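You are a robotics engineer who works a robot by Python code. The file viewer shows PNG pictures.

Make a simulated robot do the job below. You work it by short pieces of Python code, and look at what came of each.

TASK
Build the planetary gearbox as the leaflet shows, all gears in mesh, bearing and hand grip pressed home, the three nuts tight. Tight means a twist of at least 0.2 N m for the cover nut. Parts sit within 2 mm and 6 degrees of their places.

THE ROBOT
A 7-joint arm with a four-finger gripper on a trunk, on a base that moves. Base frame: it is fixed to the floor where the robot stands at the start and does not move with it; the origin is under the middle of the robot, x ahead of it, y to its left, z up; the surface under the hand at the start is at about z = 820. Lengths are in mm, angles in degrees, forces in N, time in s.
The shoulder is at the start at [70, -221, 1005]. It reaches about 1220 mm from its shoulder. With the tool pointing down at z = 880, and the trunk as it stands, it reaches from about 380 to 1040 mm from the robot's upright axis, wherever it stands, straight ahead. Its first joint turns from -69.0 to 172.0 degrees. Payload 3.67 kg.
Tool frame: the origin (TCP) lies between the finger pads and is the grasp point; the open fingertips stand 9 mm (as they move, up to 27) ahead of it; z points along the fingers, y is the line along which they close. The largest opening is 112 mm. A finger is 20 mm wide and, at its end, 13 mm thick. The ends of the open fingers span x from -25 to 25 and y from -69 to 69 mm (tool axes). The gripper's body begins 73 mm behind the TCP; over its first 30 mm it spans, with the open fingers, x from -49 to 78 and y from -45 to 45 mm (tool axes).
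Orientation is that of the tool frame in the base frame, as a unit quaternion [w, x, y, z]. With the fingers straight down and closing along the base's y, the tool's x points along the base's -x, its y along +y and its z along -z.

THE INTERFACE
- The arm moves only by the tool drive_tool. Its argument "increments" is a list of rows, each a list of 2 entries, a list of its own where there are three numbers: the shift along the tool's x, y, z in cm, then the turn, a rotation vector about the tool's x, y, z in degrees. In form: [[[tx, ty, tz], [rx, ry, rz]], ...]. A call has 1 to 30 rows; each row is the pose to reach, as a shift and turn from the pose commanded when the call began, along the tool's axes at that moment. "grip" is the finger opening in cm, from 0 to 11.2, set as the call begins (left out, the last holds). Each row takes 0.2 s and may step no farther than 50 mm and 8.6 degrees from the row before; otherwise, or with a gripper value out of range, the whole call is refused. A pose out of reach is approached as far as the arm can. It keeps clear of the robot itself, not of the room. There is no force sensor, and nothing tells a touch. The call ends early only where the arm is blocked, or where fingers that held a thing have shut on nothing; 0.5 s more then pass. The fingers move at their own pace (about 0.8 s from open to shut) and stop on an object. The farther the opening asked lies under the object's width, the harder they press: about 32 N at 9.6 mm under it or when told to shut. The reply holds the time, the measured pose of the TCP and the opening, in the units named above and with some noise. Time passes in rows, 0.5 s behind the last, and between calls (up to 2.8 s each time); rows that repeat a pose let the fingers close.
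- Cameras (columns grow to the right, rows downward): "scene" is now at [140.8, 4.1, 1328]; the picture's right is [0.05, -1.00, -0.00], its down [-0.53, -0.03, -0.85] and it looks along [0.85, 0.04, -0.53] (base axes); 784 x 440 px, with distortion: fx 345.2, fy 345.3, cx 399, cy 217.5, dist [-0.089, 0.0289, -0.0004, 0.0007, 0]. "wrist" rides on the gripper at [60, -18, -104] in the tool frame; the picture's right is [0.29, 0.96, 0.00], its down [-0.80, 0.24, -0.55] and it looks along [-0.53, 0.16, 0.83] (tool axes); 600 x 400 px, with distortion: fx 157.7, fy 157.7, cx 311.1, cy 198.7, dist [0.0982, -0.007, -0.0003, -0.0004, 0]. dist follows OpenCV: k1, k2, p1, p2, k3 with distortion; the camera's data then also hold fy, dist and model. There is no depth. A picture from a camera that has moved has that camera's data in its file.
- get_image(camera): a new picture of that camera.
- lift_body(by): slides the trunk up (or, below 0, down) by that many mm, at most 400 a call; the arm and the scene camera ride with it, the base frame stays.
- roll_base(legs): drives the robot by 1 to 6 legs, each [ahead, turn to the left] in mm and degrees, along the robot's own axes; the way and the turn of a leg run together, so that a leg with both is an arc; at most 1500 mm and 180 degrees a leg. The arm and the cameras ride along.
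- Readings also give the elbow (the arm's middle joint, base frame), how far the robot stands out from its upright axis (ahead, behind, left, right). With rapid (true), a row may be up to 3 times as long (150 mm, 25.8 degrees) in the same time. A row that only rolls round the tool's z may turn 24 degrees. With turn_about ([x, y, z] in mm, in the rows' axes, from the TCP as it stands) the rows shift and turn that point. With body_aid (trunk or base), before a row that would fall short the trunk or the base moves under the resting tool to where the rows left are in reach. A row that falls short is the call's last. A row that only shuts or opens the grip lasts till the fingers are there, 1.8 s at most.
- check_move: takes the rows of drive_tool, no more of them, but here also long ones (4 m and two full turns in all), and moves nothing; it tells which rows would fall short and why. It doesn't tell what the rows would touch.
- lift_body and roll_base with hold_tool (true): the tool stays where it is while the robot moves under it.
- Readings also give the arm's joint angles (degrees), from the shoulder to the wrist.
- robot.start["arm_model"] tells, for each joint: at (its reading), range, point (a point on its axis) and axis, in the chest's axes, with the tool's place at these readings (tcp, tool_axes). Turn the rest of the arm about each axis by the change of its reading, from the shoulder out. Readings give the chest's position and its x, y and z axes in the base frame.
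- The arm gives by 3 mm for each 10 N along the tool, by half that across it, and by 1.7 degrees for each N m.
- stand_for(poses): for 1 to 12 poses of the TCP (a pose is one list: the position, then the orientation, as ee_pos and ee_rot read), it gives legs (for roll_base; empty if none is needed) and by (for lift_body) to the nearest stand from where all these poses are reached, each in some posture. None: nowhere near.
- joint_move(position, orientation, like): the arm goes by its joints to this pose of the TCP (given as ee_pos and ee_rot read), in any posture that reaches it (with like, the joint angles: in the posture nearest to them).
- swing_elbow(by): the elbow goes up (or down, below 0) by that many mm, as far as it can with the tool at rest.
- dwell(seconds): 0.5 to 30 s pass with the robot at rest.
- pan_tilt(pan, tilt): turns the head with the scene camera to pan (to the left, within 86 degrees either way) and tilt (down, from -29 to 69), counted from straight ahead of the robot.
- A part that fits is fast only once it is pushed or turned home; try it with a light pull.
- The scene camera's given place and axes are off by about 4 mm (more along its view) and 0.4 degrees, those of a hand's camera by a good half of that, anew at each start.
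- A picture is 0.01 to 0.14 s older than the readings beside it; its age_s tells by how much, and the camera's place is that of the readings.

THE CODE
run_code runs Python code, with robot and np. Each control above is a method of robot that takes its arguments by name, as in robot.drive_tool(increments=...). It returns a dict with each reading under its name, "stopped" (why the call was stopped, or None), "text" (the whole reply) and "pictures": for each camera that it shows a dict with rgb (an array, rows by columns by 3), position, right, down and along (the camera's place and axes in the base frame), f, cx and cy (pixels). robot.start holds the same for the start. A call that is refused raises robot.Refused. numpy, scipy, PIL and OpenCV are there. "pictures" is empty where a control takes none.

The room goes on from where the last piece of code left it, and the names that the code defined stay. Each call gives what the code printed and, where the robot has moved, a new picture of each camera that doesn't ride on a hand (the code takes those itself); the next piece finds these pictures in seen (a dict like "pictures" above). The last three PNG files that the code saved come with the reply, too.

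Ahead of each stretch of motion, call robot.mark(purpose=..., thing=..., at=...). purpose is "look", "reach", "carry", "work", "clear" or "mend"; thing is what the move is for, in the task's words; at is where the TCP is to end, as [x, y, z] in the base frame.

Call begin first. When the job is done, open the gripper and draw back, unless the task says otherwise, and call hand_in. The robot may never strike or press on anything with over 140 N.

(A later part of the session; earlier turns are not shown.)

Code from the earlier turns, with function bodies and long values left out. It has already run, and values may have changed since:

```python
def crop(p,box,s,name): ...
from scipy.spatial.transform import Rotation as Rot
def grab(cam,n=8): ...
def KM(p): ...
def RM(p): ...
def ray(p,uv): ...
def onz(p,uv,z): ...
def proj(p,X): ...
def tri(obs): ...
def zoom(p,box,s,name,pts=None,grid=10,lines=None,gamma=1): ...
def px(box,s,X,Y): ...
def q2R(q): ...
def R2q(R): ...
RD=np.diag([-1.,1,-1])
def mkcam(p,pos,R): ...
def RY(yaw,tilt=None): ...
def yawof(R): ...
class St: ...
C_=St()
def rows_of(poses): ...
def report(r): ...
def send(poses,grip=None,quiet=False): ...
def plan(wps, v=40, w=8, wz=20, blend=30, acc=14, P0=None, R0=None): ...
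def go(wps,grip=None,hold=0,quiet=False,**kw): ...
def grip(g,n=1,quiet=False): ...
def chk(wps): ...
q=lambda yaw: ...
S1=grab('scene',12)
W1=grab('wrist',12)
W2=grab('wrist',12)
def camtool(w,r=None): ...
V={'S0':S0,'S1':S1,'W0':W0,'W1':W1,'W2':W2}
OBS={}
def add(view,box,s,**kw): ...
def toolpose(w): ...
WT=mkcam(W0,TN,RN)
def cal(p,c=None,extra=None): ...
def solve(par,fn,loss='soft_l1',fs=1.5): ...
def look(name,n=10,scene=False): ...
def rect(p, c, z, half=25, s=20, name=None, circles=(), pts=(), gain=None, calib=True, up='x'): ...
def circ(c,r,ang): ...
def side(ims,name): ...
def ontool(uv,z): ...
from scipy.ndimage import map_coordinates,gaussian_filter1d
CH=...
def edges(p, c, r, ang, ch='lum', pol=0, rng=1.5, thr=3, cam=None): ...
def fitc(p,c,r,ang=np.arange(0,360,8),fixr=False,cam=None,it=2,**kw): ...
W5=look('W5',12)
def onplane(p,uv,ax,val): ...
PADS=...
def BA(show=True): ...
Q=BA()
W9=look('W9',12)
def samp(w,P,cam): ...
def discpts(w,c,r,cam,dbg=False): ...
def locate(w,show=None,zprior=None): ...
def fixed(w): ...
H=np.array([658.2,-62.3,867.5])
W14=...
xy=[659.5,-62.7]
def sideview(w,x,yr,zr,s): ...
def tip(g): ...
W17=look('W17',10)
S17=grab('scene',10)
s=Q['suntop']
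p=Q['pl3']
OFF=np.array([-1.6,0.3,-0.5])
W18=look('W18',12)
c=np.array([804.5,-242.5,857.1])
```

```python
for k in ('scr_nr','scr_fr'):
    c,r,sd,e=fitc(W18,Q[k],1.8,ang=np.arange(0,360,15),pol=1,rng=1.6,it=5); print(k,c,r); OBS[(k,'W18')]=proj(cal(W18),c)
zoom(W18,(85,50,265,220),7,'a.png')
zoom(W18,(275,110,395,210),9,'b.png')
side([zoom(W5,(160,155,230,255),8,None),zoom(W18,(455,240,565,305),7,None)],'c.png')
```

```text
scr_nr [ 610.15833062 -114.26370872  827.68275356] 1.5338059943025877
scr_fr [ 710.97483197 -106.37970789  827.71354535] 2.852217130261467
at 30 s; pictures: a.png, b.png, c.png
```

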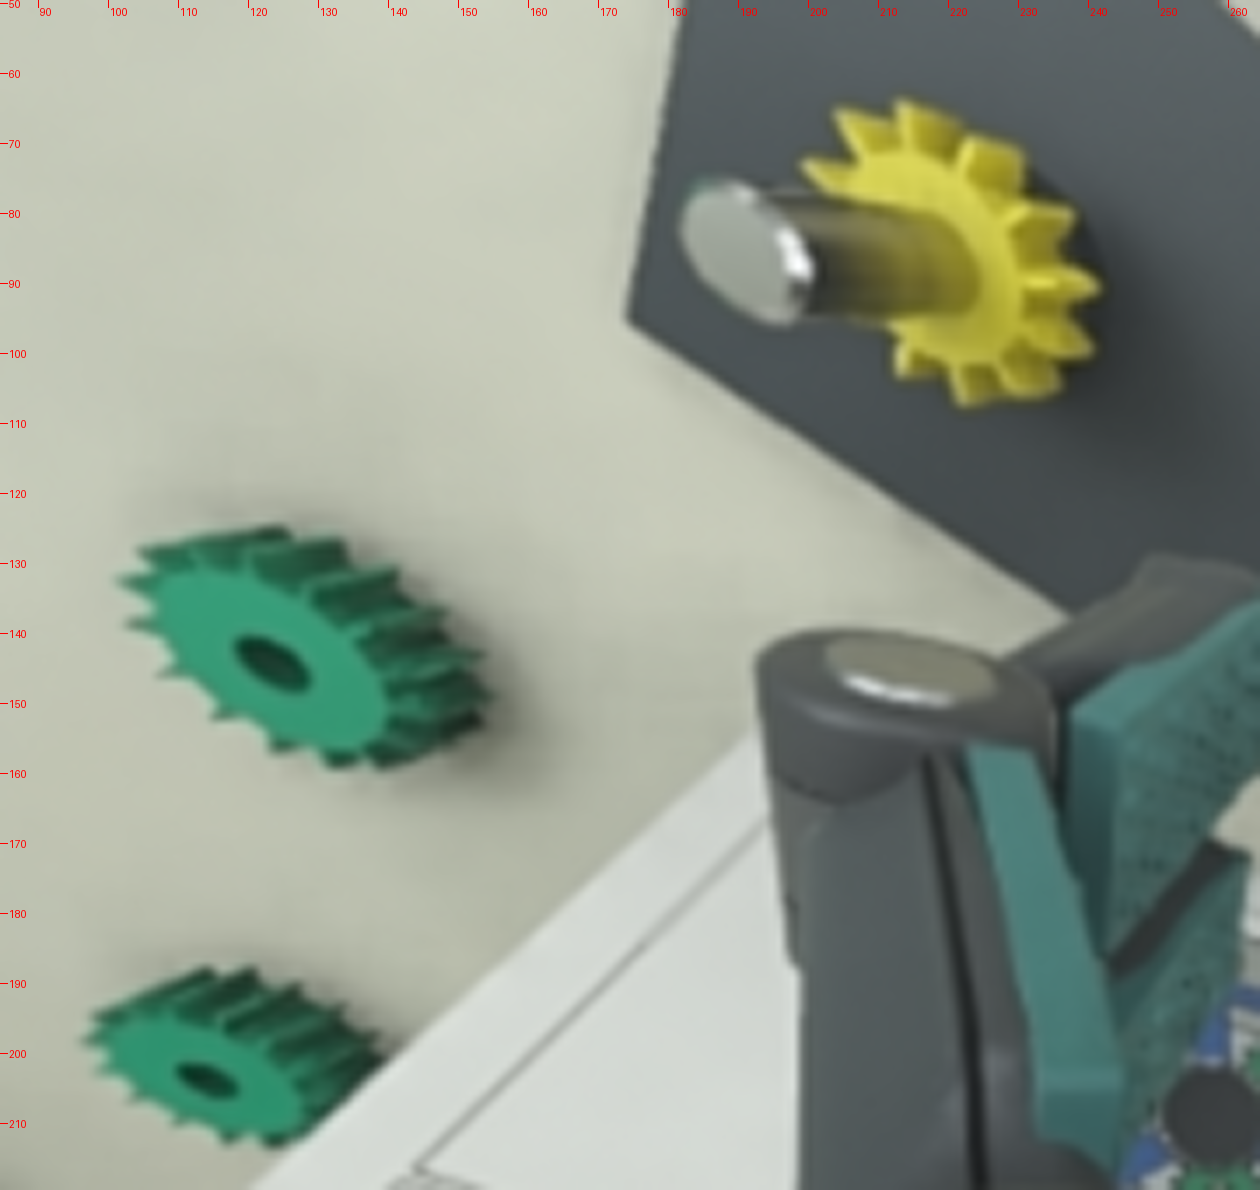

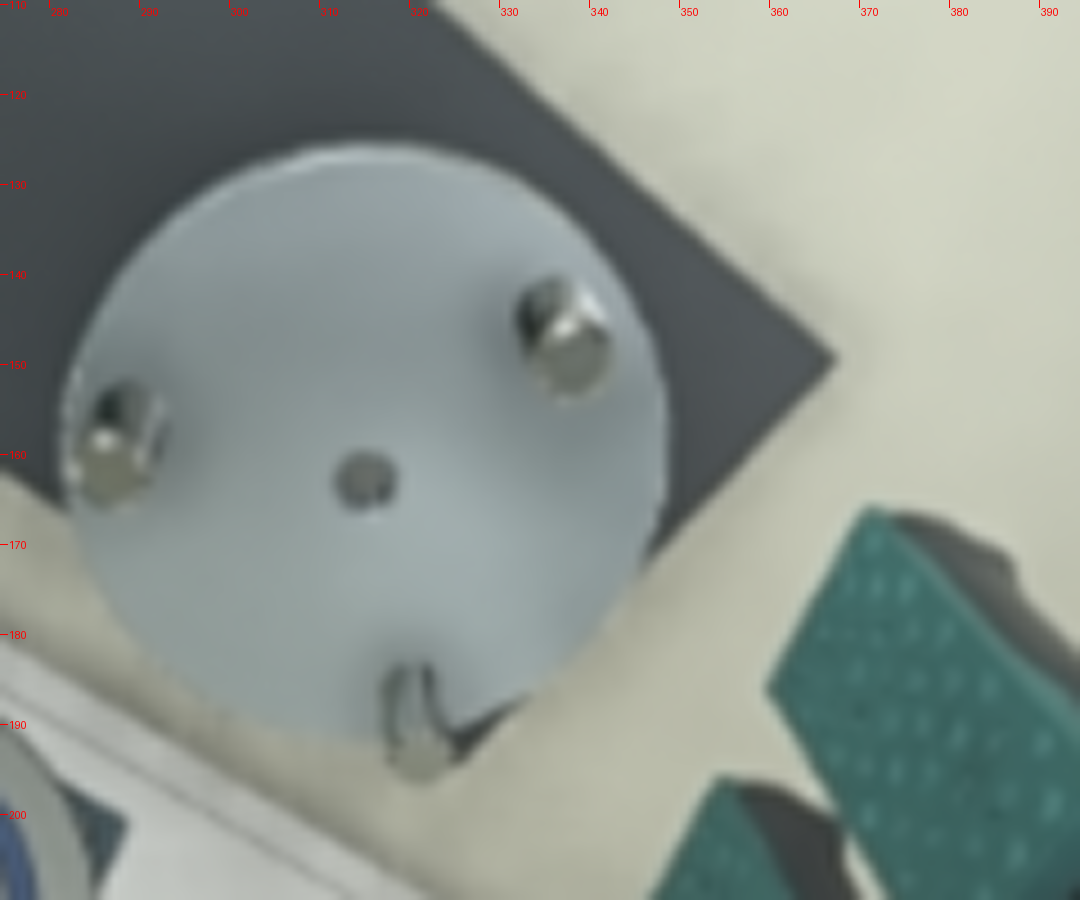

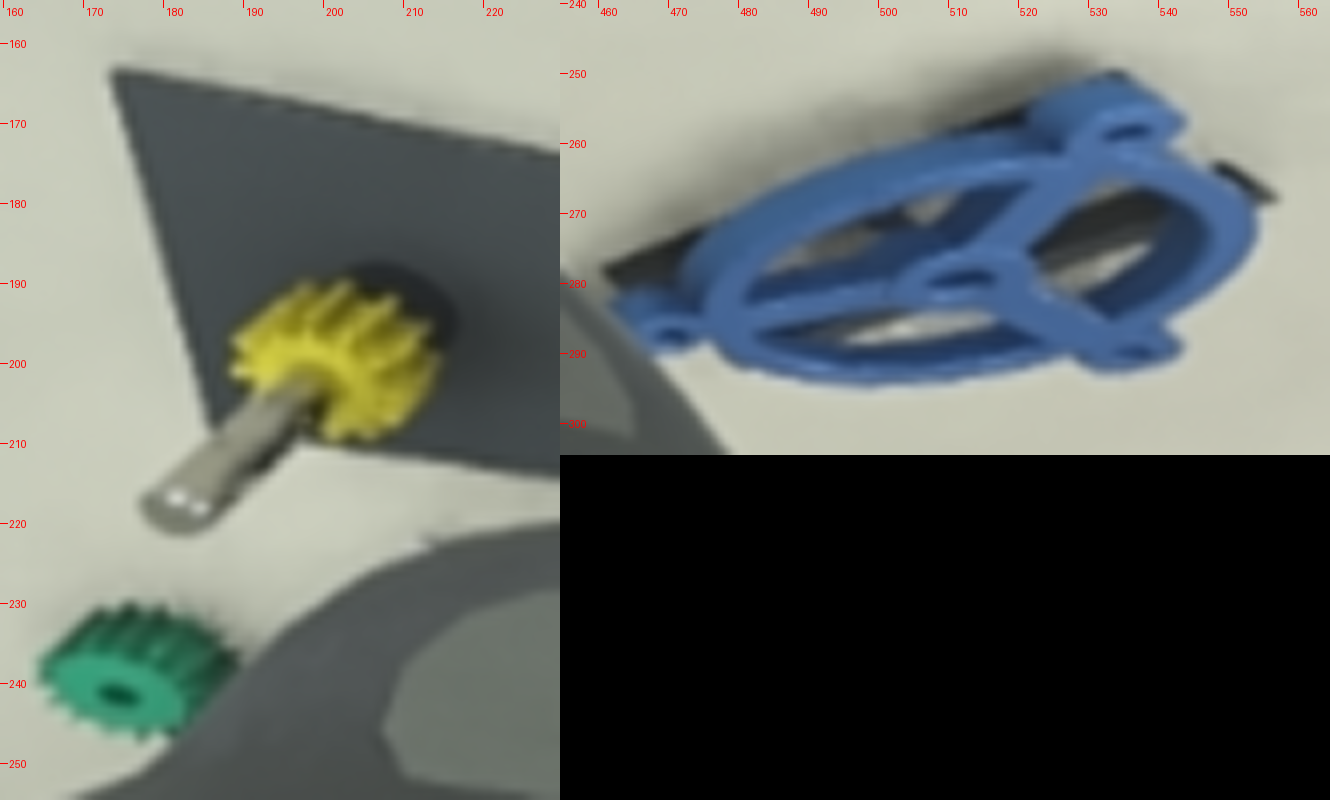

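```python
add('W18',(85,50),7,suntop=(742,252),pl1=(272,663),pl2=(207,1081),mat_fr=(625,321))
add('W18',(275,110),9,carrier=(365,482),mat_nl=(840,357),pinA=(571,363),pinB=(421,753),pinC=(106,471))
add('W2',(262,120),9,pinA=(383,670),pinB=(422,875),pinC=(195,802))
add('W5',(160,155),8,suntop=(178,511),pl1=(118,694),mat_nr=(109,68))
add('W18',(455,240),7,cover_n=(1127-560,131),cover_c=(962-560,279),cover_l=(1136-560,352),cover_f=(672-560,333))
add('W18',(0,0),2,studF_top=(1145,466),studF_bot=(994,390))
add('S1',(435,135),7,pinA=(278,381),pinC=(329,297))
PADS+=[(82.0,25,1,px((275,110),9,866,503)),(82.0,5,1,px((275,110),9,764,688)),(82.0,-5,1,px((275,110),9,719,771))]
Q=BA()
```

```text
rms 0.5641795120507385
w [-1.03  0.55  1.5   0.09 -0.16 -0.01] [0.23 0.35 0.54 0.09 0.09 0.08]
s [-2.85  1.85 11.48 -0.11 -0.14 -0.11] [1.42 1.62 1.39 0.13 0.11 0.09]
dy 0.35 0.14
bearing [ 709.18 -242.93  826.69] [0.42 0.34 0.86]
bearing2 [ 686.81 -308.98  826.6 ] [0.49 0.43 1.18]
carrier [ 802.58 -242.44  857.97] [0.68 0.49 1.18]
cover_c [750.1  166.91 833.2 ] [0.87 1.17 1.12]
cover_f [806.18 150.46 833.42] [1.01 1.21 1.17]
cover_l [735.31 222.77 833.81] [0.94 1.3  1.16]
cover_n [708.56 125.65 833.19] [0.77 1.04 1.05]
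knob [ 622.91 -427.97  840.07] [0.97 0.96 1.53]
leaf_br [ 874.16 -342.47  821.42] [1.44 0.84 1.66]
mat_fl [ 839.07 -189.26  819.25] [1.55 0.63 1.76]
mat_fr [ 852.79 -378.74  820.34] [0.96 0.76 1.49]
mat_nl [ 759.01 -195.44  818.77] [0.57 0.51 1.07]
mat_nr [ 773.24 -384.44  820.02] [0.89 0.8  1.28]
nut1 [ 602.18 -178.32  836.96] [0.4  0.43 0.85]
nut2 [ 608.02 -367.67  837.44] [0.66 0.61 1.17]
nut3 [534.63 284.97 836.76] [2.93 2.61 3.84]
pinA [ 776.19 -239.43  873.17] [0.56 0.49 1.2 ]
pinB [ 817.74 -220.71  874.61] [1.19 0.95 2.16]
pinC [ 814.6  -267.14  873.17] [0.87 0.48 1.49]
pl1 [ 927.76 -396.87  830.68] [1.39 0.92 1.47]
pl2 [1021.42 -389.9   831.02] [2.28 1.06 1.89]
pl3 [799.71 -12.94 831.53] [0.82 0.88 1.03]
plate_nr [ 602.99 -126.62  823.68] [0.53 0.65 1.07]
ringF [995.53 232.26 841.63] [24.43  7.43 14.5 ]
ringL [897.83 270.93 843.35] [17.16  6.93 11.57]
ringR [893.54 165.33 855.22] [19.25  4.88 12.73]
scr_fr [ 711.8  -108.49  828.51] [0.47 0.6  0.9 ]
scr_nl [608.32 -15.87 822.29] [4.41 0.73 5.29]
scr_nr [ 611.56 -115.66  828.03] [0.43 0.51 0.85]
seat [656.86 -62.28 867.88] [0.56 0.7  0.99]
studF_bot [710.26 -86.73 868.42] [0.5  0.62 0.86]
studF_top [709.92 -87.2  919.11] [0.46 0.59 0.76]
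studL_bot [653.32  -3.81 867.94] [0.62 0.85 1.  ]
studL_top [652.91  -4.07 919.39] [0.58 0.81 0.88]
studN_bot [609.74 -94.79 867.89] [0.5  0.66 0.97]
studN_top [609.49 -94.7  918.88] [0.47 0.63 0.85]
suntop [ 810.74 -342.7   881.63] [0.67 0.55 1.11]
tip112.1 8.96 0.49
tip18 26.68 0.7
tip43.9 26.11 0.69
tip82 20.48 0.67
eS0 [ 0.01 -0.02  0.01  0.    0.   -0.  ] 
eS1 [-0.06 -0.01 -0.04 -0.    0.   -0.  ] 
eW0 [-0.07 -0.23 -0.41 -0.04  0.01 -0.04] 
eW1 [-0.09  0.07  0.24  0.02 -0.    0.  ] 
eW2 [-0.51  0.25  0.07  0.03  0.01  0.01] 
eW3 [ 0.63  0.35  0.38  0.    0.02 -0.04] 
eW4 [-0.05 -0.19  0.26 -0.   -0.02 -0.01] 
eW5 [-0.19 -0.12  0.23 -0.01 -0.01  0.04] 
eS5 [ 0.05  0.05  0.02  0.   -0.    0.  ] 
eW6 [-0.06 -0.16 -0.05 -0.    0.   -0.  ] 
eW18 [ 0.37 -0.02 -0.97 -0.   -0.01  0.04]
at 30 s; pictures: none, as the robot has not moved
```

```python
wt=cal(WT)
P0=C_.P.copy()
r=go([(P0+[-3,.9,-18],24),(P0+[-3,.9,-36.3],24)],acc=10)
r=grip(62,2)
W19=look('W19',8)
c,rr,sd,e=fitc(W19,[0,0,16.4],3.8,ang=np.arange(0,360,15),pol=1,cam=wt,rng=2,it=4); print('hole in tool',c,rr,sd)
if 64<r['finger_gap']<71:
    robot.mark(purpose='carry',thing='planet carrier',at=[658,-62,895])
    r=go([(C_.P+[0,0,55],24)],acc=7)
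    W20=look('W20',8); S20=grab('scene',12); V['S20']=S20
    c,rr,sd,e=fitc(W20,[0,0,16.4],3.8,ang=np.arange(0,360,15),pol=1,cam=wt,rng=2,it=4); print('hole in tool',c,rr,sd)
    side([zoom(w,(250,120,380,245),5,None) for w in (W19,W20)],'a.png')
    zoom(S20,(440,135,520,215),12,'b.png')
```

```text
t 30.7 cmd [ 803.1 -241.9  876.2] yaw 24.0 | meas [ 802.4 -242.   875.4] d [-0.7 -0.1 -0.8] drot [0.   0.   0.01] gap 82.0 j [150.1, 7.5, 3.6, 109.3, -12.5, -41.8, -15.4] 
t 31.5 cmd [ 803.1 -241.9  876.2] yaw 24.0 | meas [ 802.1 -241.8  875. ] d [-1.   0.1 -1.2] drot [0.09 0.14 0.01] gap 66.7 j [150.1, 7.5, 3.6, 109.3, -12.4, -41.7, -15.4] 
W19 tool by cam [ 800.21 -241.74  876.27] d [-2.89  0.16  0.07] drot [0.03 0.19 0.2 ]
hole in tool [ 0.30447376 -0.14872326 16.4       ] 3.3942833991404107 0.207001573895691
t 33.1 cmd [ 803.1 -241.9  931.2] yaw 24.0 | meas [ 801.3 -242.3  931.3] d [-1.8 -0.4  0.1] drot [0.   0.   0.01] gap 66.7 j [154.2, 7.7, 4.0, 107.8, -11.8, -47.4, -15.8] 
W20 tool by cam [ 801.96 -242.04  930.6 ] d [-1.14 -0.14 -0.6 ] drot [-0.07  0.06  0.16]
hole in tool [ 0.2970047  -0.31743419 16.4       ] 3.3424745667451146 0.1748954316540737
at 33 s; pictures: scene, a.png, b.png
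```

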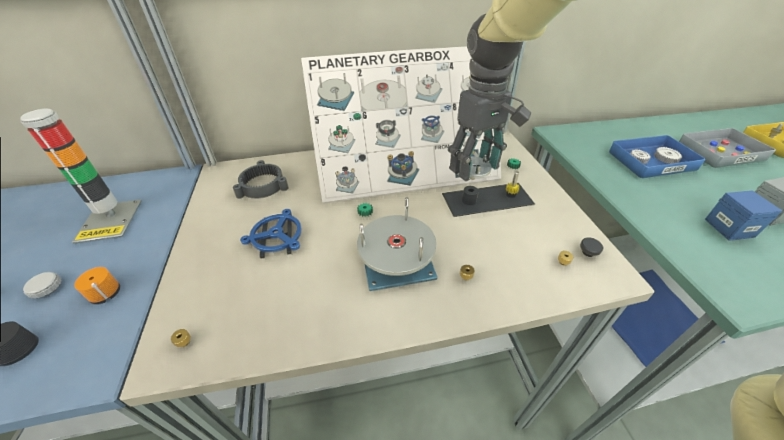

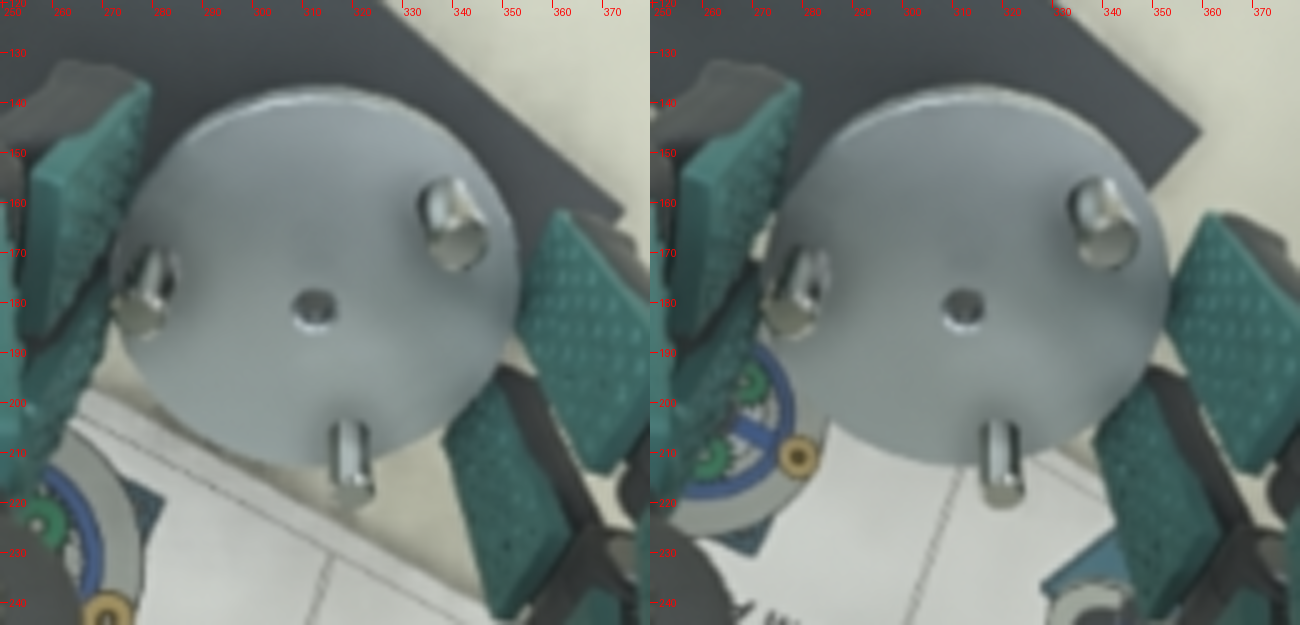

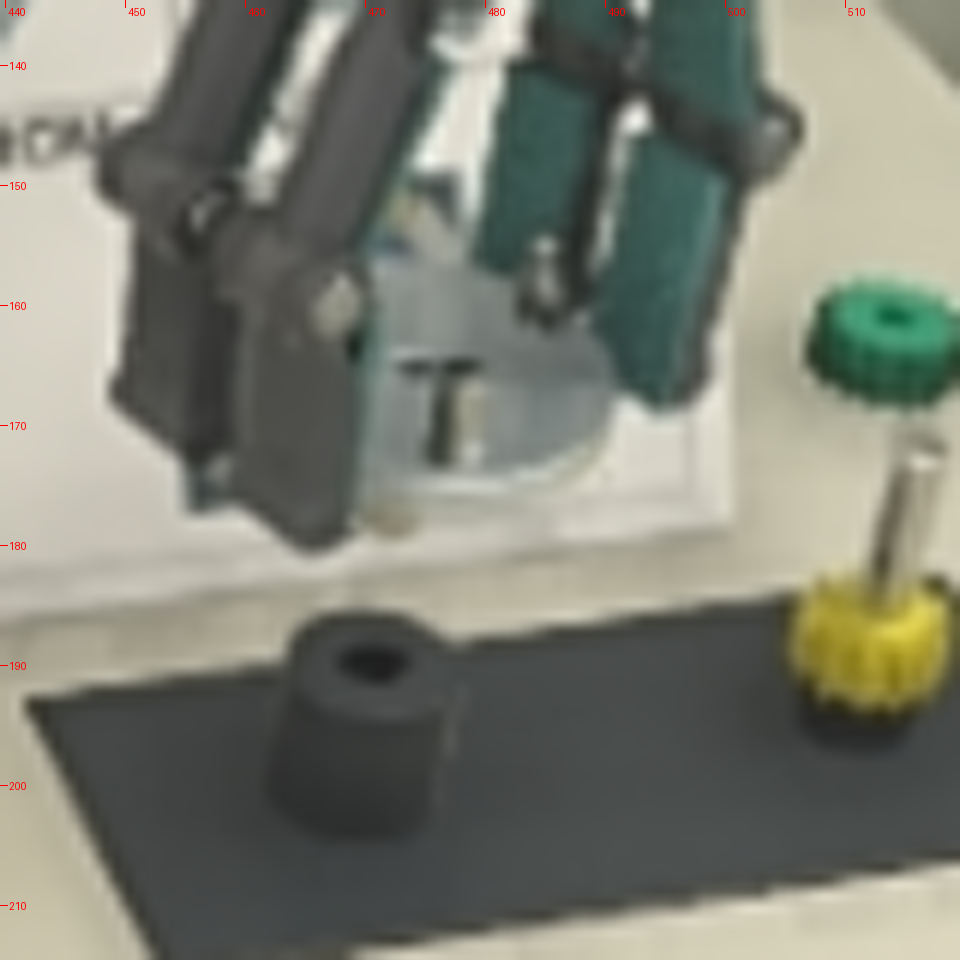

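```python
def rectT(w,z,half=25,s=16,c=(0,0),**kw):
    # view of a plane in the tool frame; tool -x is up, tool +y is left
    q=mkcam(w,RD@wt['position'],RD@RM(wt))
    for k in ('circles','pts'):
        if k in kw: kw[k]=[(-a[0],a[1],-a[2],*a[3:]) for a in kw[k]]
    return rect(q,(-c[0],c[1]),-z,half,s,calib=False,**kw)
OFF=np.array([-1.5,0.4,-0.5])
r=go([((795,-232,965),22),((659.7,-62.7,968),4.5),(np.array([658.3,-62.3,922])-OFF,4.5)],blend=35,acc=11)
W21=look('W21',12); T=locate(W21,'a.png')
S21=grab('scene',12); V['S21']=S21
rectT(W21,16.4,42,11,name='b.png',circles=[(0,0,16.4,34),(0,0,16.4,3.7)]+[(*p,4) for p in circ((0,0,31.7-30.6),27,[30,150,270])])
zoom(S21,(350,180,445,280),10,'c.png')
```

```text
t 35.7 cmd [659.8 -62.7 922.5] yaw 4.5 | meas [658.2 -61.7 921.1] d [-1.6  1.  -1.4] drot [ 0.12 -0.11 -0.03] gap 66.7 j [165.4, -7.8, 15.7, 124.7, 5.4, -39.1, 8.5] 
W21 tool by cam [656.57 -63.35 921.33] d [-3.23 -0.65 -1.17] drot [ 0.04 -0.21  0.03]
disc [656.96 -64.23 867.5 ] r 68.88 sd 0.18 n 97 -> tool [657.71 -61.46 921.6 ] minus cmd [-2.09  1.24 -0.9 ]
at 36 s; pictures: scene, a.png, b.png, c.png
```

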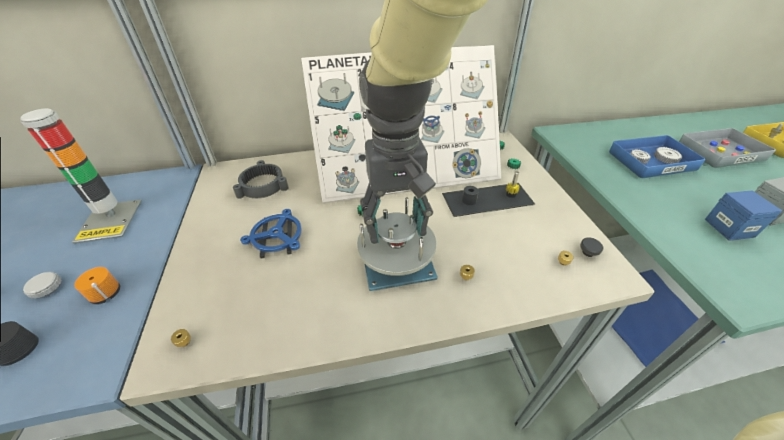

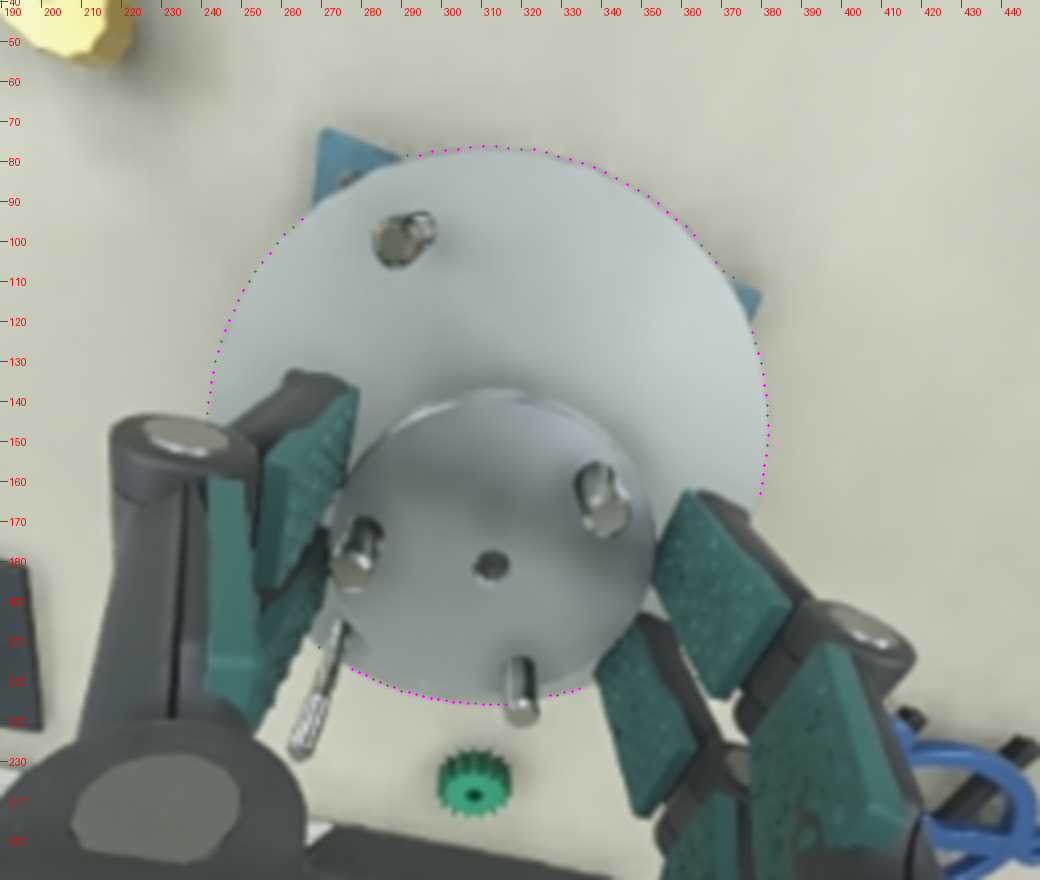

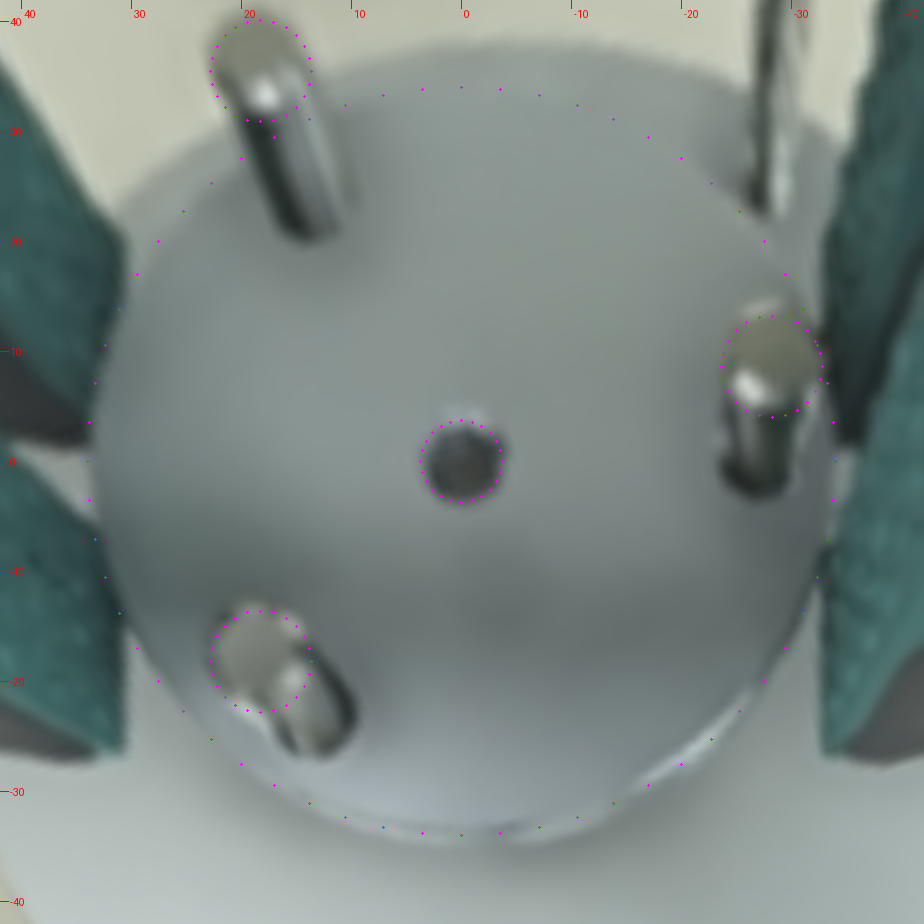

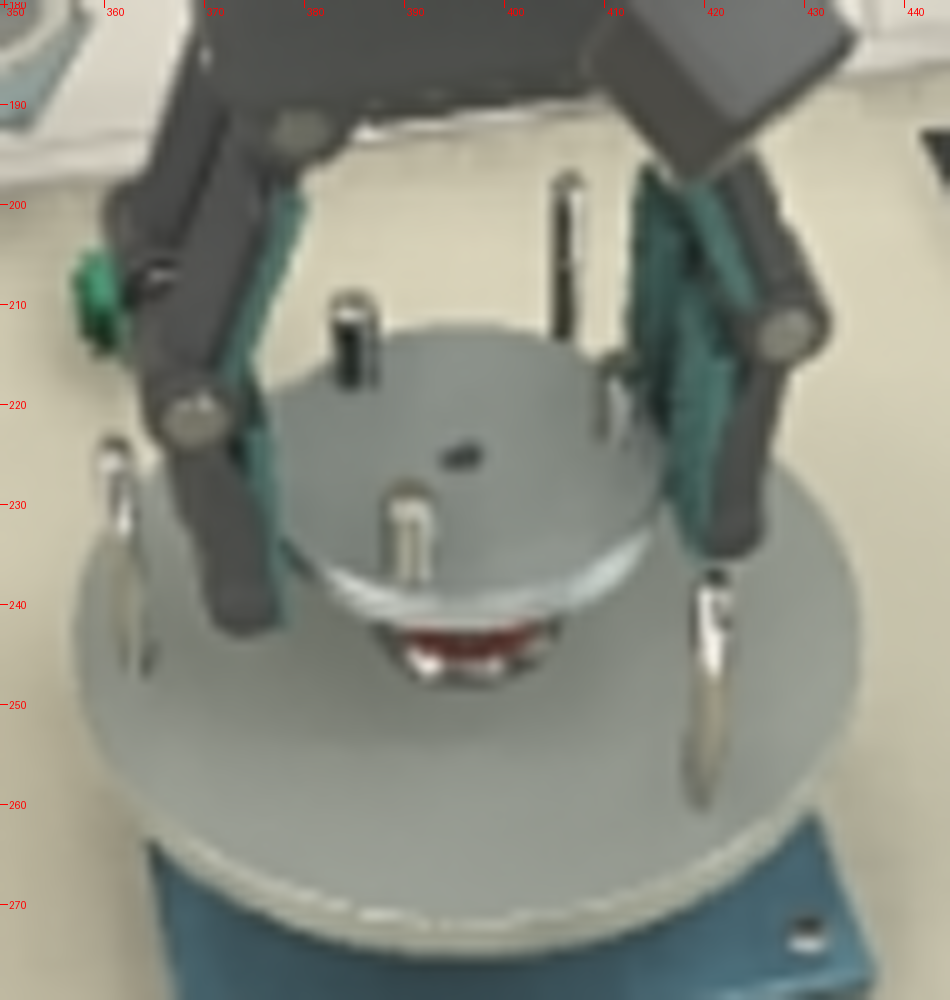

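```python
def toward(T,tgt,steps):
    # steps: list of (fraction of the xy correction, z of the tool)
    d=np.array(tgt[:2])-T[:2]
    return [(C_.P+np.r_[d*f,z-T[2]],C_.R.copy()) for f,z in steps]
r=send(toward(T,(658.25,-62.25),[(1,919),(1,917),(1,915),(1,912.5)]))
W22=look('W22',8); T=locate(W22)
print(fitc(W22,[0,0,16.4],3.8,ang=np.arange(0,360,15),pol=1,cam=wt,rng=2,it=4)[:3])
if T[2]<913.7:
    r=send(toward(T,(658.25,-62.25),[(0,909),(0,904)]))
    W23=look('W23',8); T=locate(W23,'a.png')
    rectT(W23,T[2]-918.8,40,11,c=(0,45),name='b.png')
```

```text
t 36.9 cmd [660.34 -63.49 913.4 ] yaw 4.5 | meas [657.8 -64.1 912.5] d [-2.5 -0.6 -0.9] drot [ 0.12 -0.11 -0.03] gap 66.7 j [164.6, -7.8, 15.6, 124.9, 5.4, -38.2, 8.4] 
W22 tool by cam [657.09 -63.57 913.55] d [-3.25 -0.08  0.15] drot [ 0.12 -0.1  -0.03]
disc [657.37 -63.13 867.5 ] r 69.02 sd 0.17 n 95 -> tool [657.93 -62.73 913.5 ] minus cmd [-2.4   0.76  0.1 ]
(array([ 0.26466318, -0.34402989, 16.4       ]), np.float64(3.4779300800474755), 0.22176243455264816)
t 37.7 cmd [660.34 -63.49 903.9 ] yaw 4.5 | meas [657.2 -63.3 904.4] d [-3.1  0.2  0.5] drot [ 0.12 -0.11 -0.03] gap 66.7 j [163.8, -8.1, 15.5, 125.2, 5.4, -37.0, 8.4] 
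W23 tool by cam [657.97 -63.18 904.37] d [-2.37  0.31  0.48] drot [ 0.07 -0.05  0.05]
disc [658.04 -62.92 867.5 ] r 69.09 sd 0.19 n 103 -> tool [658.21 -62.53 904.19] minus cmd [-2.13  0.97  0.29]
at 38 s; pictures: scene, a.png, b.png
```

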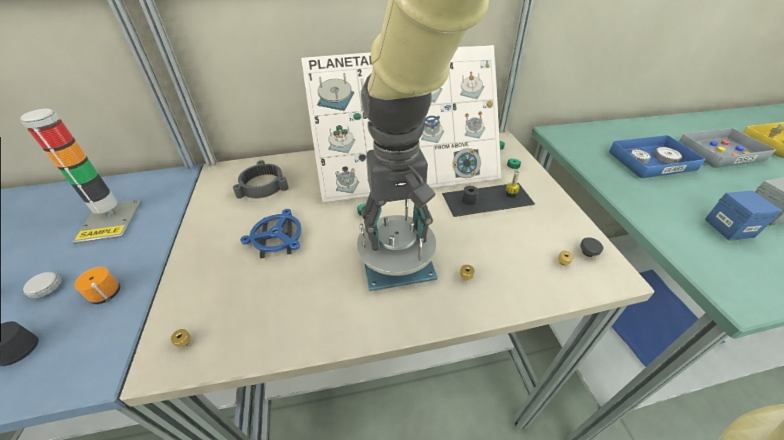

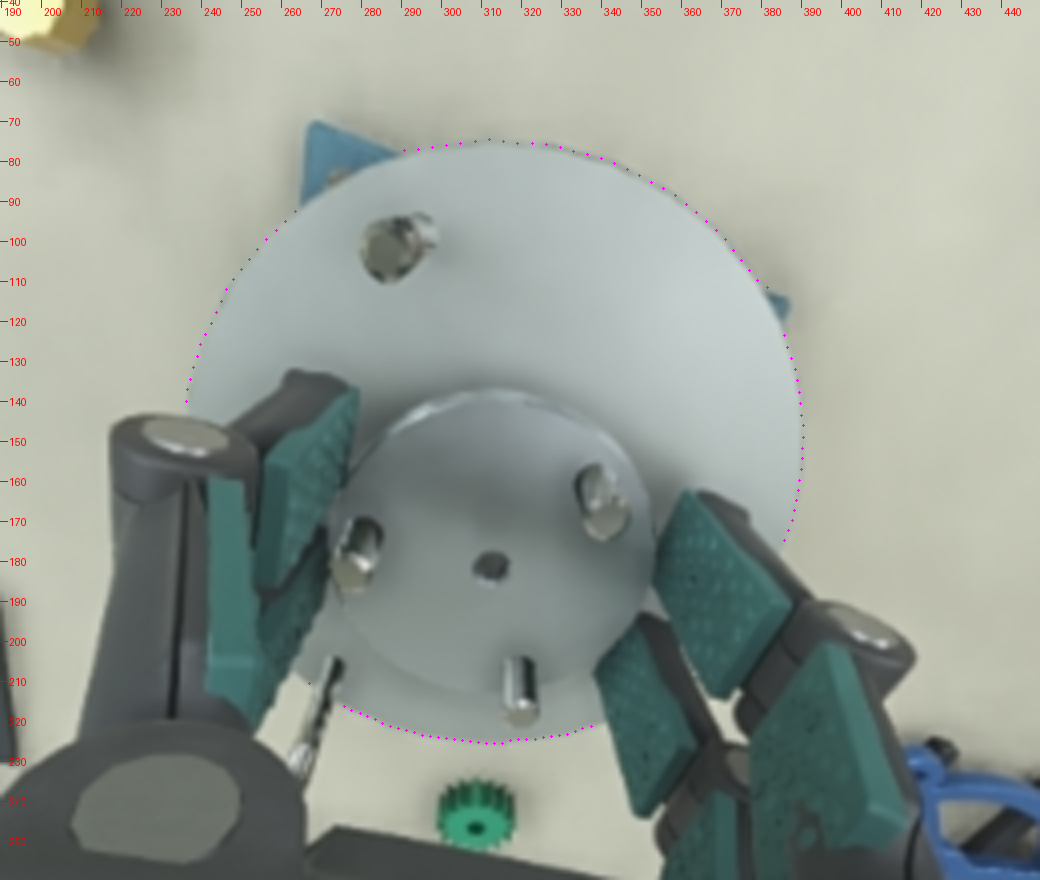

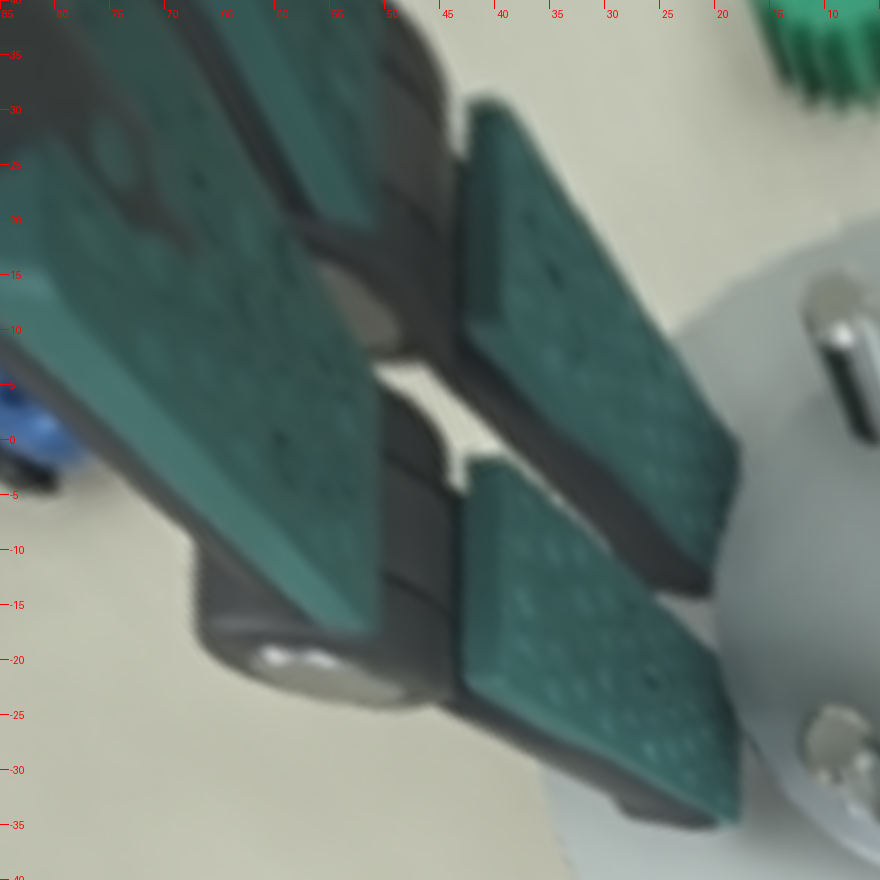

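```python
r=send(toward(T,T,[(0,899),(0,894.8)]))
robot.mark(purpose='clear',thing='planet carrier',at=[658,-62,960])
r=grip(71)
W24=look('W24',10); T=locate(W24)
S24=grab('scene',10); V['S24']=S24
for z in (872,874,876): print(fitc(fixed(W24),[H[0],H[1],z],3.6,ang=np.arange(0,360,15),pol=1,rng=2,it=4)[:3])
cz=873.5
rect(fixed(W24),H,cz,42,11,'a.png',circles=[(H[0],H[1],cz,34),(H[0],H[1],cz,3.7)]+[(*p,4) for p in circ((H[0],H[1],cz+15.3),27,[34.5,154.5,274.5])])
zoom(S24,(350,190,445,280),10,'b.png')
```

```text
t 38.4 cmd [660.34 -63.49 894.51] yaw 4.5 | meas [658.4 -63.6 894.8] d [-1.9 -0.1  0.3] drot [-0.    0.11  0.09] gap 66.7 j [162.9, -8.4, 15.5, 125.3, 5.4, -36.1, 8.4] 
t 38.9 cmd [660.34 -63.49 894.51] yaw 4.5 | meas [659.2 -63.9 895.9] d [-1.1 -0.4  1.4] drot [-0.    0.11  0.09] gap 70.6 j [162.8, -8.3, 15.5, 125.2, 5.4, -36.2, 8.4] 
W24 tool by cam [659.26 -65.11 896.55] d [-1.08 -1.62  2.04] drot [ 0.08  0.08 -0.  ]
disc [658.75 -64.5  867.5 ] r 69.89 sd 0.26 n 107 -> tool [659.43 -62.61 894.87] minus cmd [-0.91  0.88  0.36]
(array([660.05940523, -61.63233358, 872.        ]), np.float64(3.827007340148377), 0.12024497411708575)
(array([659.14381297, -62.01976222, 874.        ]), np.float64(3.7661858639367813), 0.11317471211068832)
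(array([658.21936051, -62.41116346, 876.        ]), np.float64(3.7050000891670245), 0.11893815050683519)
at 39 s; pictures: scene, a.png, b.png
```

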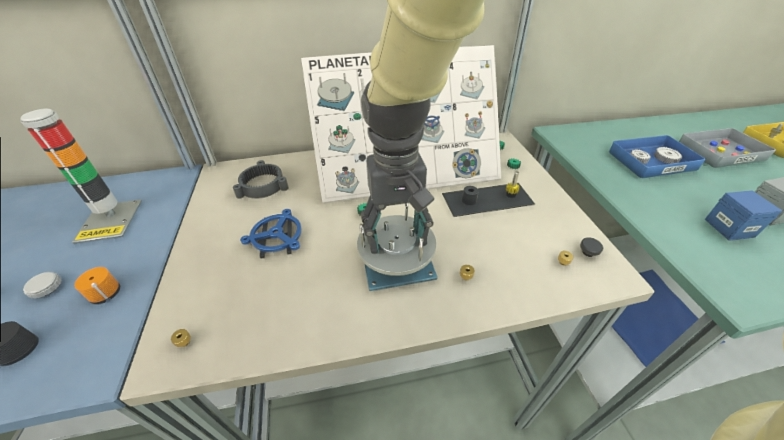

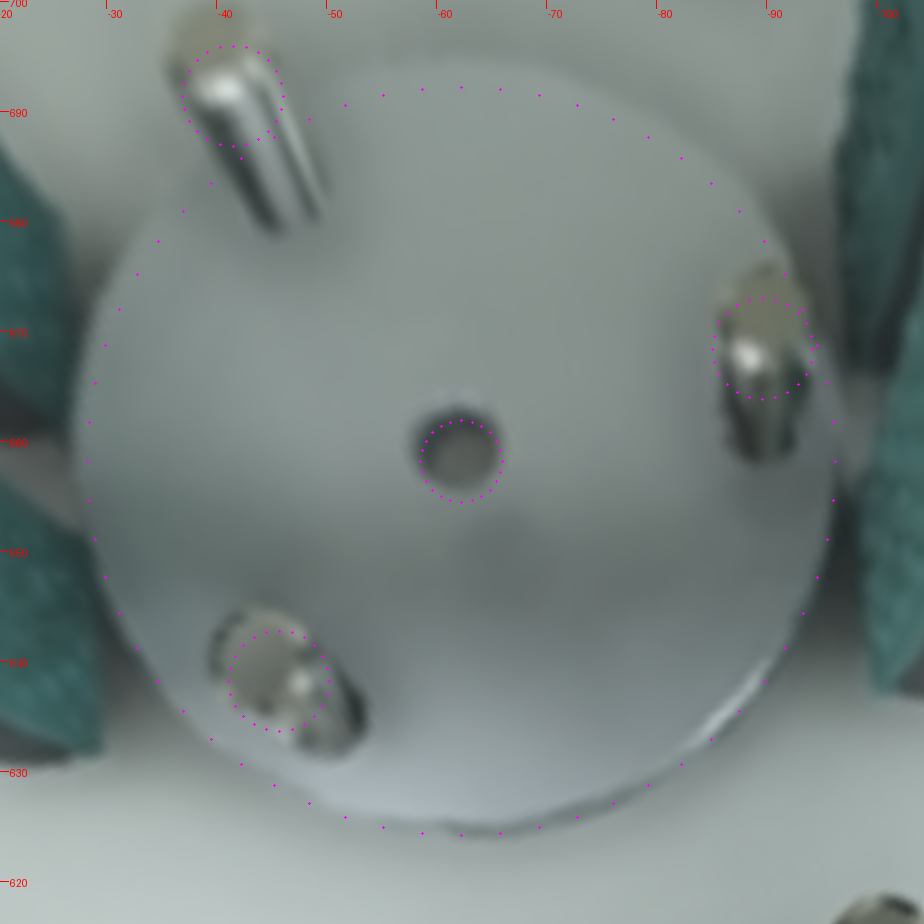

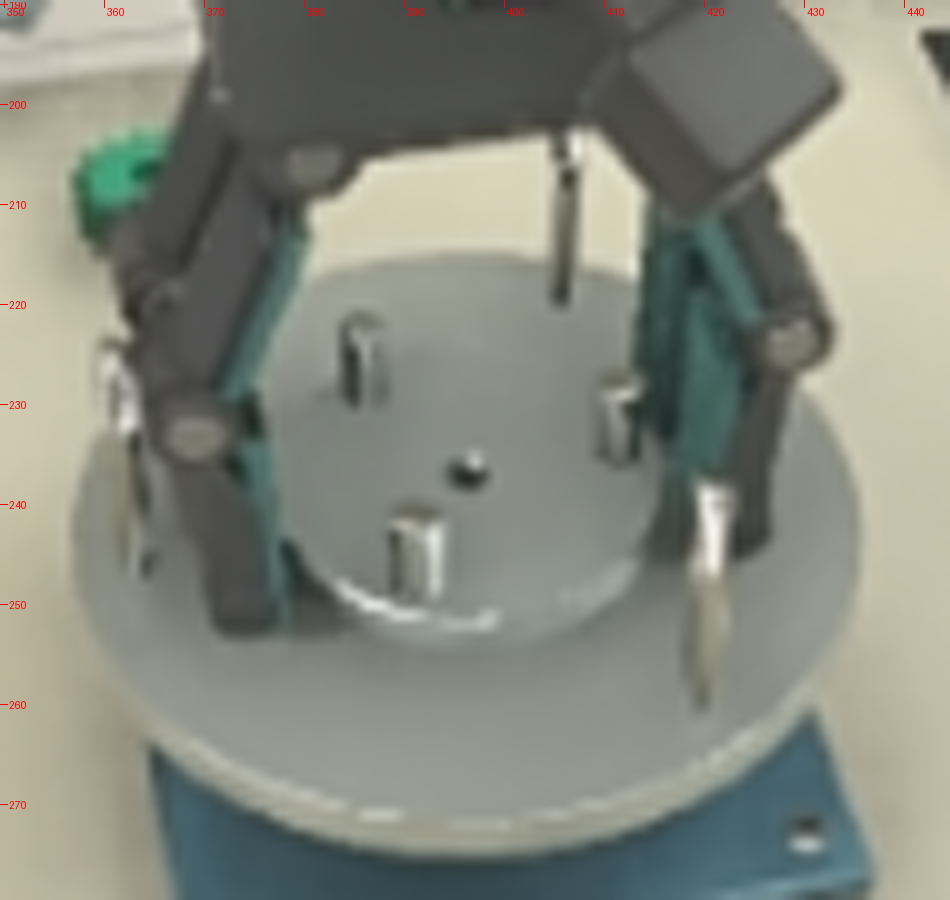

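```python
def ba(n):
    q=dict(V[n]); e=Q['e'+n]; q['position']=q['position']+e[:3]
    return mkcam(q,q['position'],Rot.from_rotvec(e[3:],degrees=True).as_matrix()@RM(V[n]))
def polar(w,c,radii,ang,ch='lum',cam=None):
    cam=cal(w) if cam is None else cam; I=CH[ch](w['rgbf'])
    return np.array([map_coordinates(I,proj(cam,circ(c,r,ang)).T[::-1],order=3,mode='nearest') for r in radii])
def teeth(w,c,radii,ang,Ns,ch='lum',cam=None,sign=1):
    v=polar(w,c,radii,ang,ch,cam).mean(0)*sign; a=np.radians(ang); out=[]
    for N in Ns:
        u=v-gaussian_filter1d(v,.6*360/N/(ang[1]-ang[0]),mode='nearest')
        z=(u*np.exp(1j*N*a)).mean()*2; out.append((N,round(float(abs(z)),2),round(float(np.degrees(np.angle(z))/N%(360/N)),2)))
    return out
s=Q['suntop']; p=Q['pl1']
side([rect(ba('W18'),s,846,22,14,None,circles=[(s[0],s[1],846,14),(*s,5),(s[0],s[1],846,5)]),rect(ba('W18'),p,p[2],22,14,None,circles=[(*p,17)])],'a.png')
print(teeth(ba('W18'),p,[13.5,14.5],np.arange(-120,40,1.),range(12,19),'green'))
rc=np.array([938,222,846.])
side([rect(ba('S1'),rc,846,75,4,None),rect(ba('W2'),rc,846,75,4,None)],'b.png')
zoom(W21,(380,190,600,340),6,'c.png')
```

```text
[(12, 4.62, 17.52), (13, 10.26, 13.14), (14, 11.22, 9.63), (15, 6.84, 6.87), (16, 1.67, 6.67), (17, 1.8, 9.72), (18, 0.74, 7.51)]
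at 39 s; pictures: a.png, b.png, c.png
```

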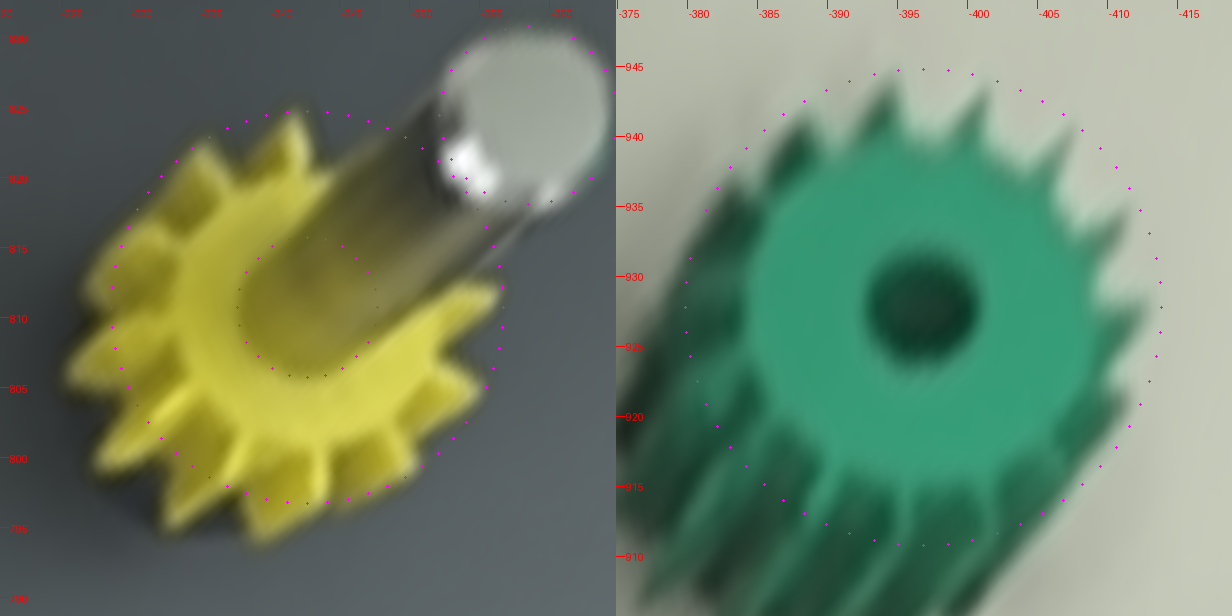

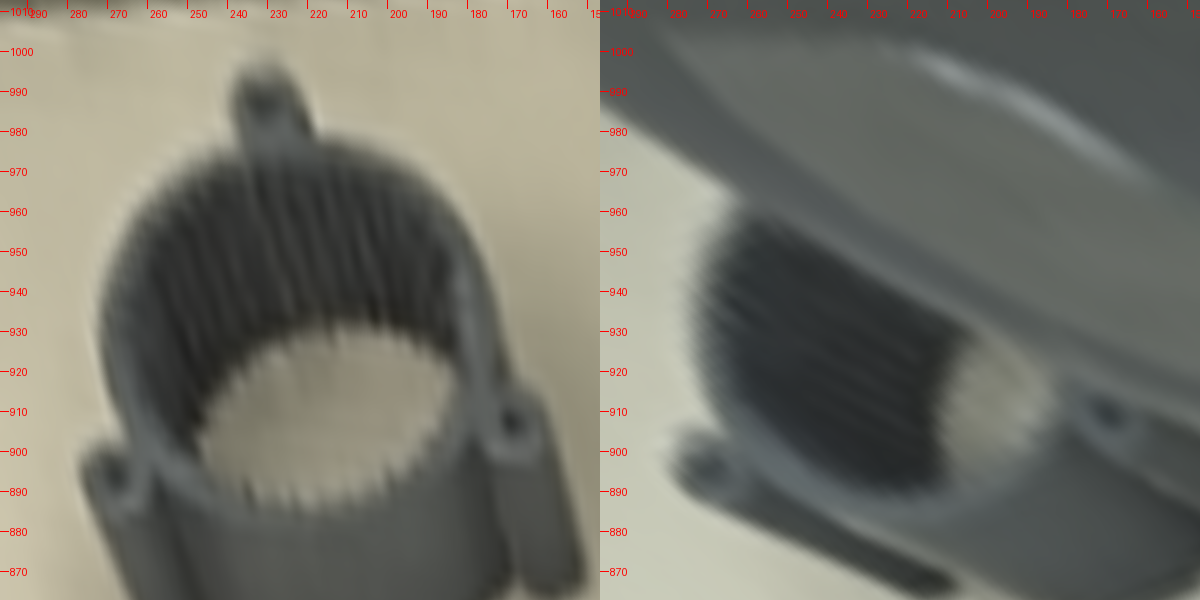

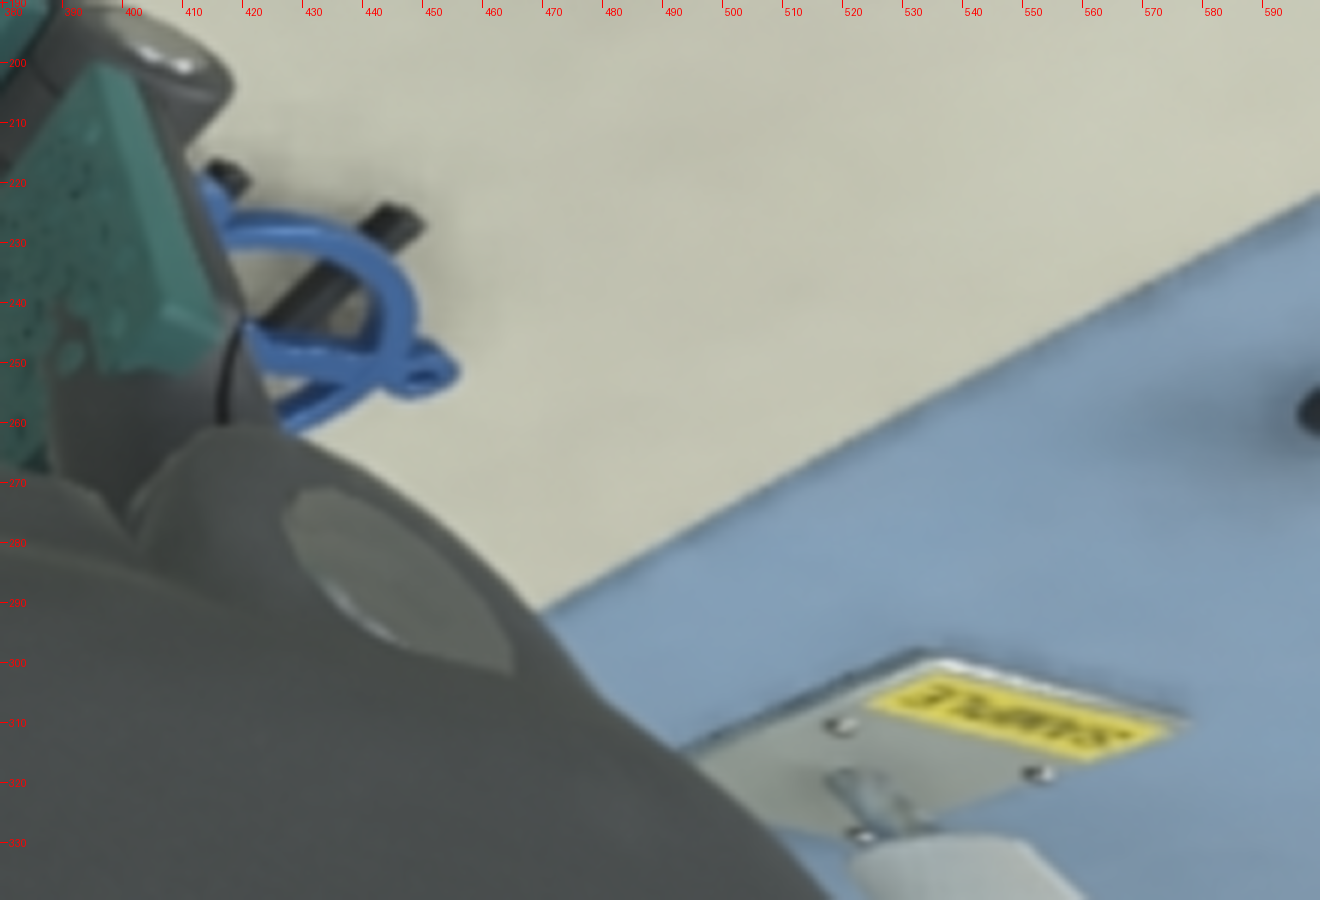

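```python
def rpx(c,half,s,X,Y): return np.array([c[0]+half-(Y+.5)/s, c[1]+half-(X+.5)/s])
for n in ('S1','S0','S5'):
    w=ba(n); E=[]
    for g in ((987,231),(894,268),(907,169)):
        c,rr,sd,e=fitc(w,[*g,846],3.5,ang=np.arange(0,360,15),pol=1,rng=2.5,it=4,thr=1); E.append(c[:2])
    E=np.array(E); cc=E.mean(0); an=np.degrees(np.arctan2(*(E-cc).T[::-1]))%120
    t=teeth(w,[*cc,846],[39,40,41],np.arange(165,235,.5),[39,42,45],sign=-1)
    t2=teeth(w,[*cc,819],[39,40,41],np.arange(-15,55,.5),[42],sign=-1)
    print(n,cc,an,np.hypot(*(E-cc).T),t,t2,'ear phase',an.mean()%(360/42))
rect(ba('S1'),[*cc,846],846,60,8,'a.png',pts=circ([*cc,846],40,an.mean()+np.arange(42)*360/42))
```

```text
S1 [929.70232176 223.73629176] [9.88756399 7.14028833 7.71604008] [57.23484227 56.27094384 59.09875539] [(39, 3.11, 5.06), (42, 4.82, 1.1), (45, 2.52, 5.61)] [(42, 5.4, 6.24)] ear phase 8.247964133601464
S0 [928.75744198 223.38579154] [7.59568816 7.10198647 8.56623291] [58.12802775 59.58669103 59.30941033] [(39, 2.22, 3.31), (42, 2.62, 0.48), (45, 1.52, 6.22)] [(42, 2.68, 7.11)] ear phase 7.754635844700125
S5 [929.99480824 223.40281947] [7.26168639 7.08487877 7.70133742] [58.33990921 58.96634325 58.81230142] [(39, 2.78, 4.67), (42, 4.43, 0.48), (45, 2.5, 5.24)] [(42, 4.71, 7.48)] ear phase 7.349300856843608
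at 39 s; pictures: a.png
```

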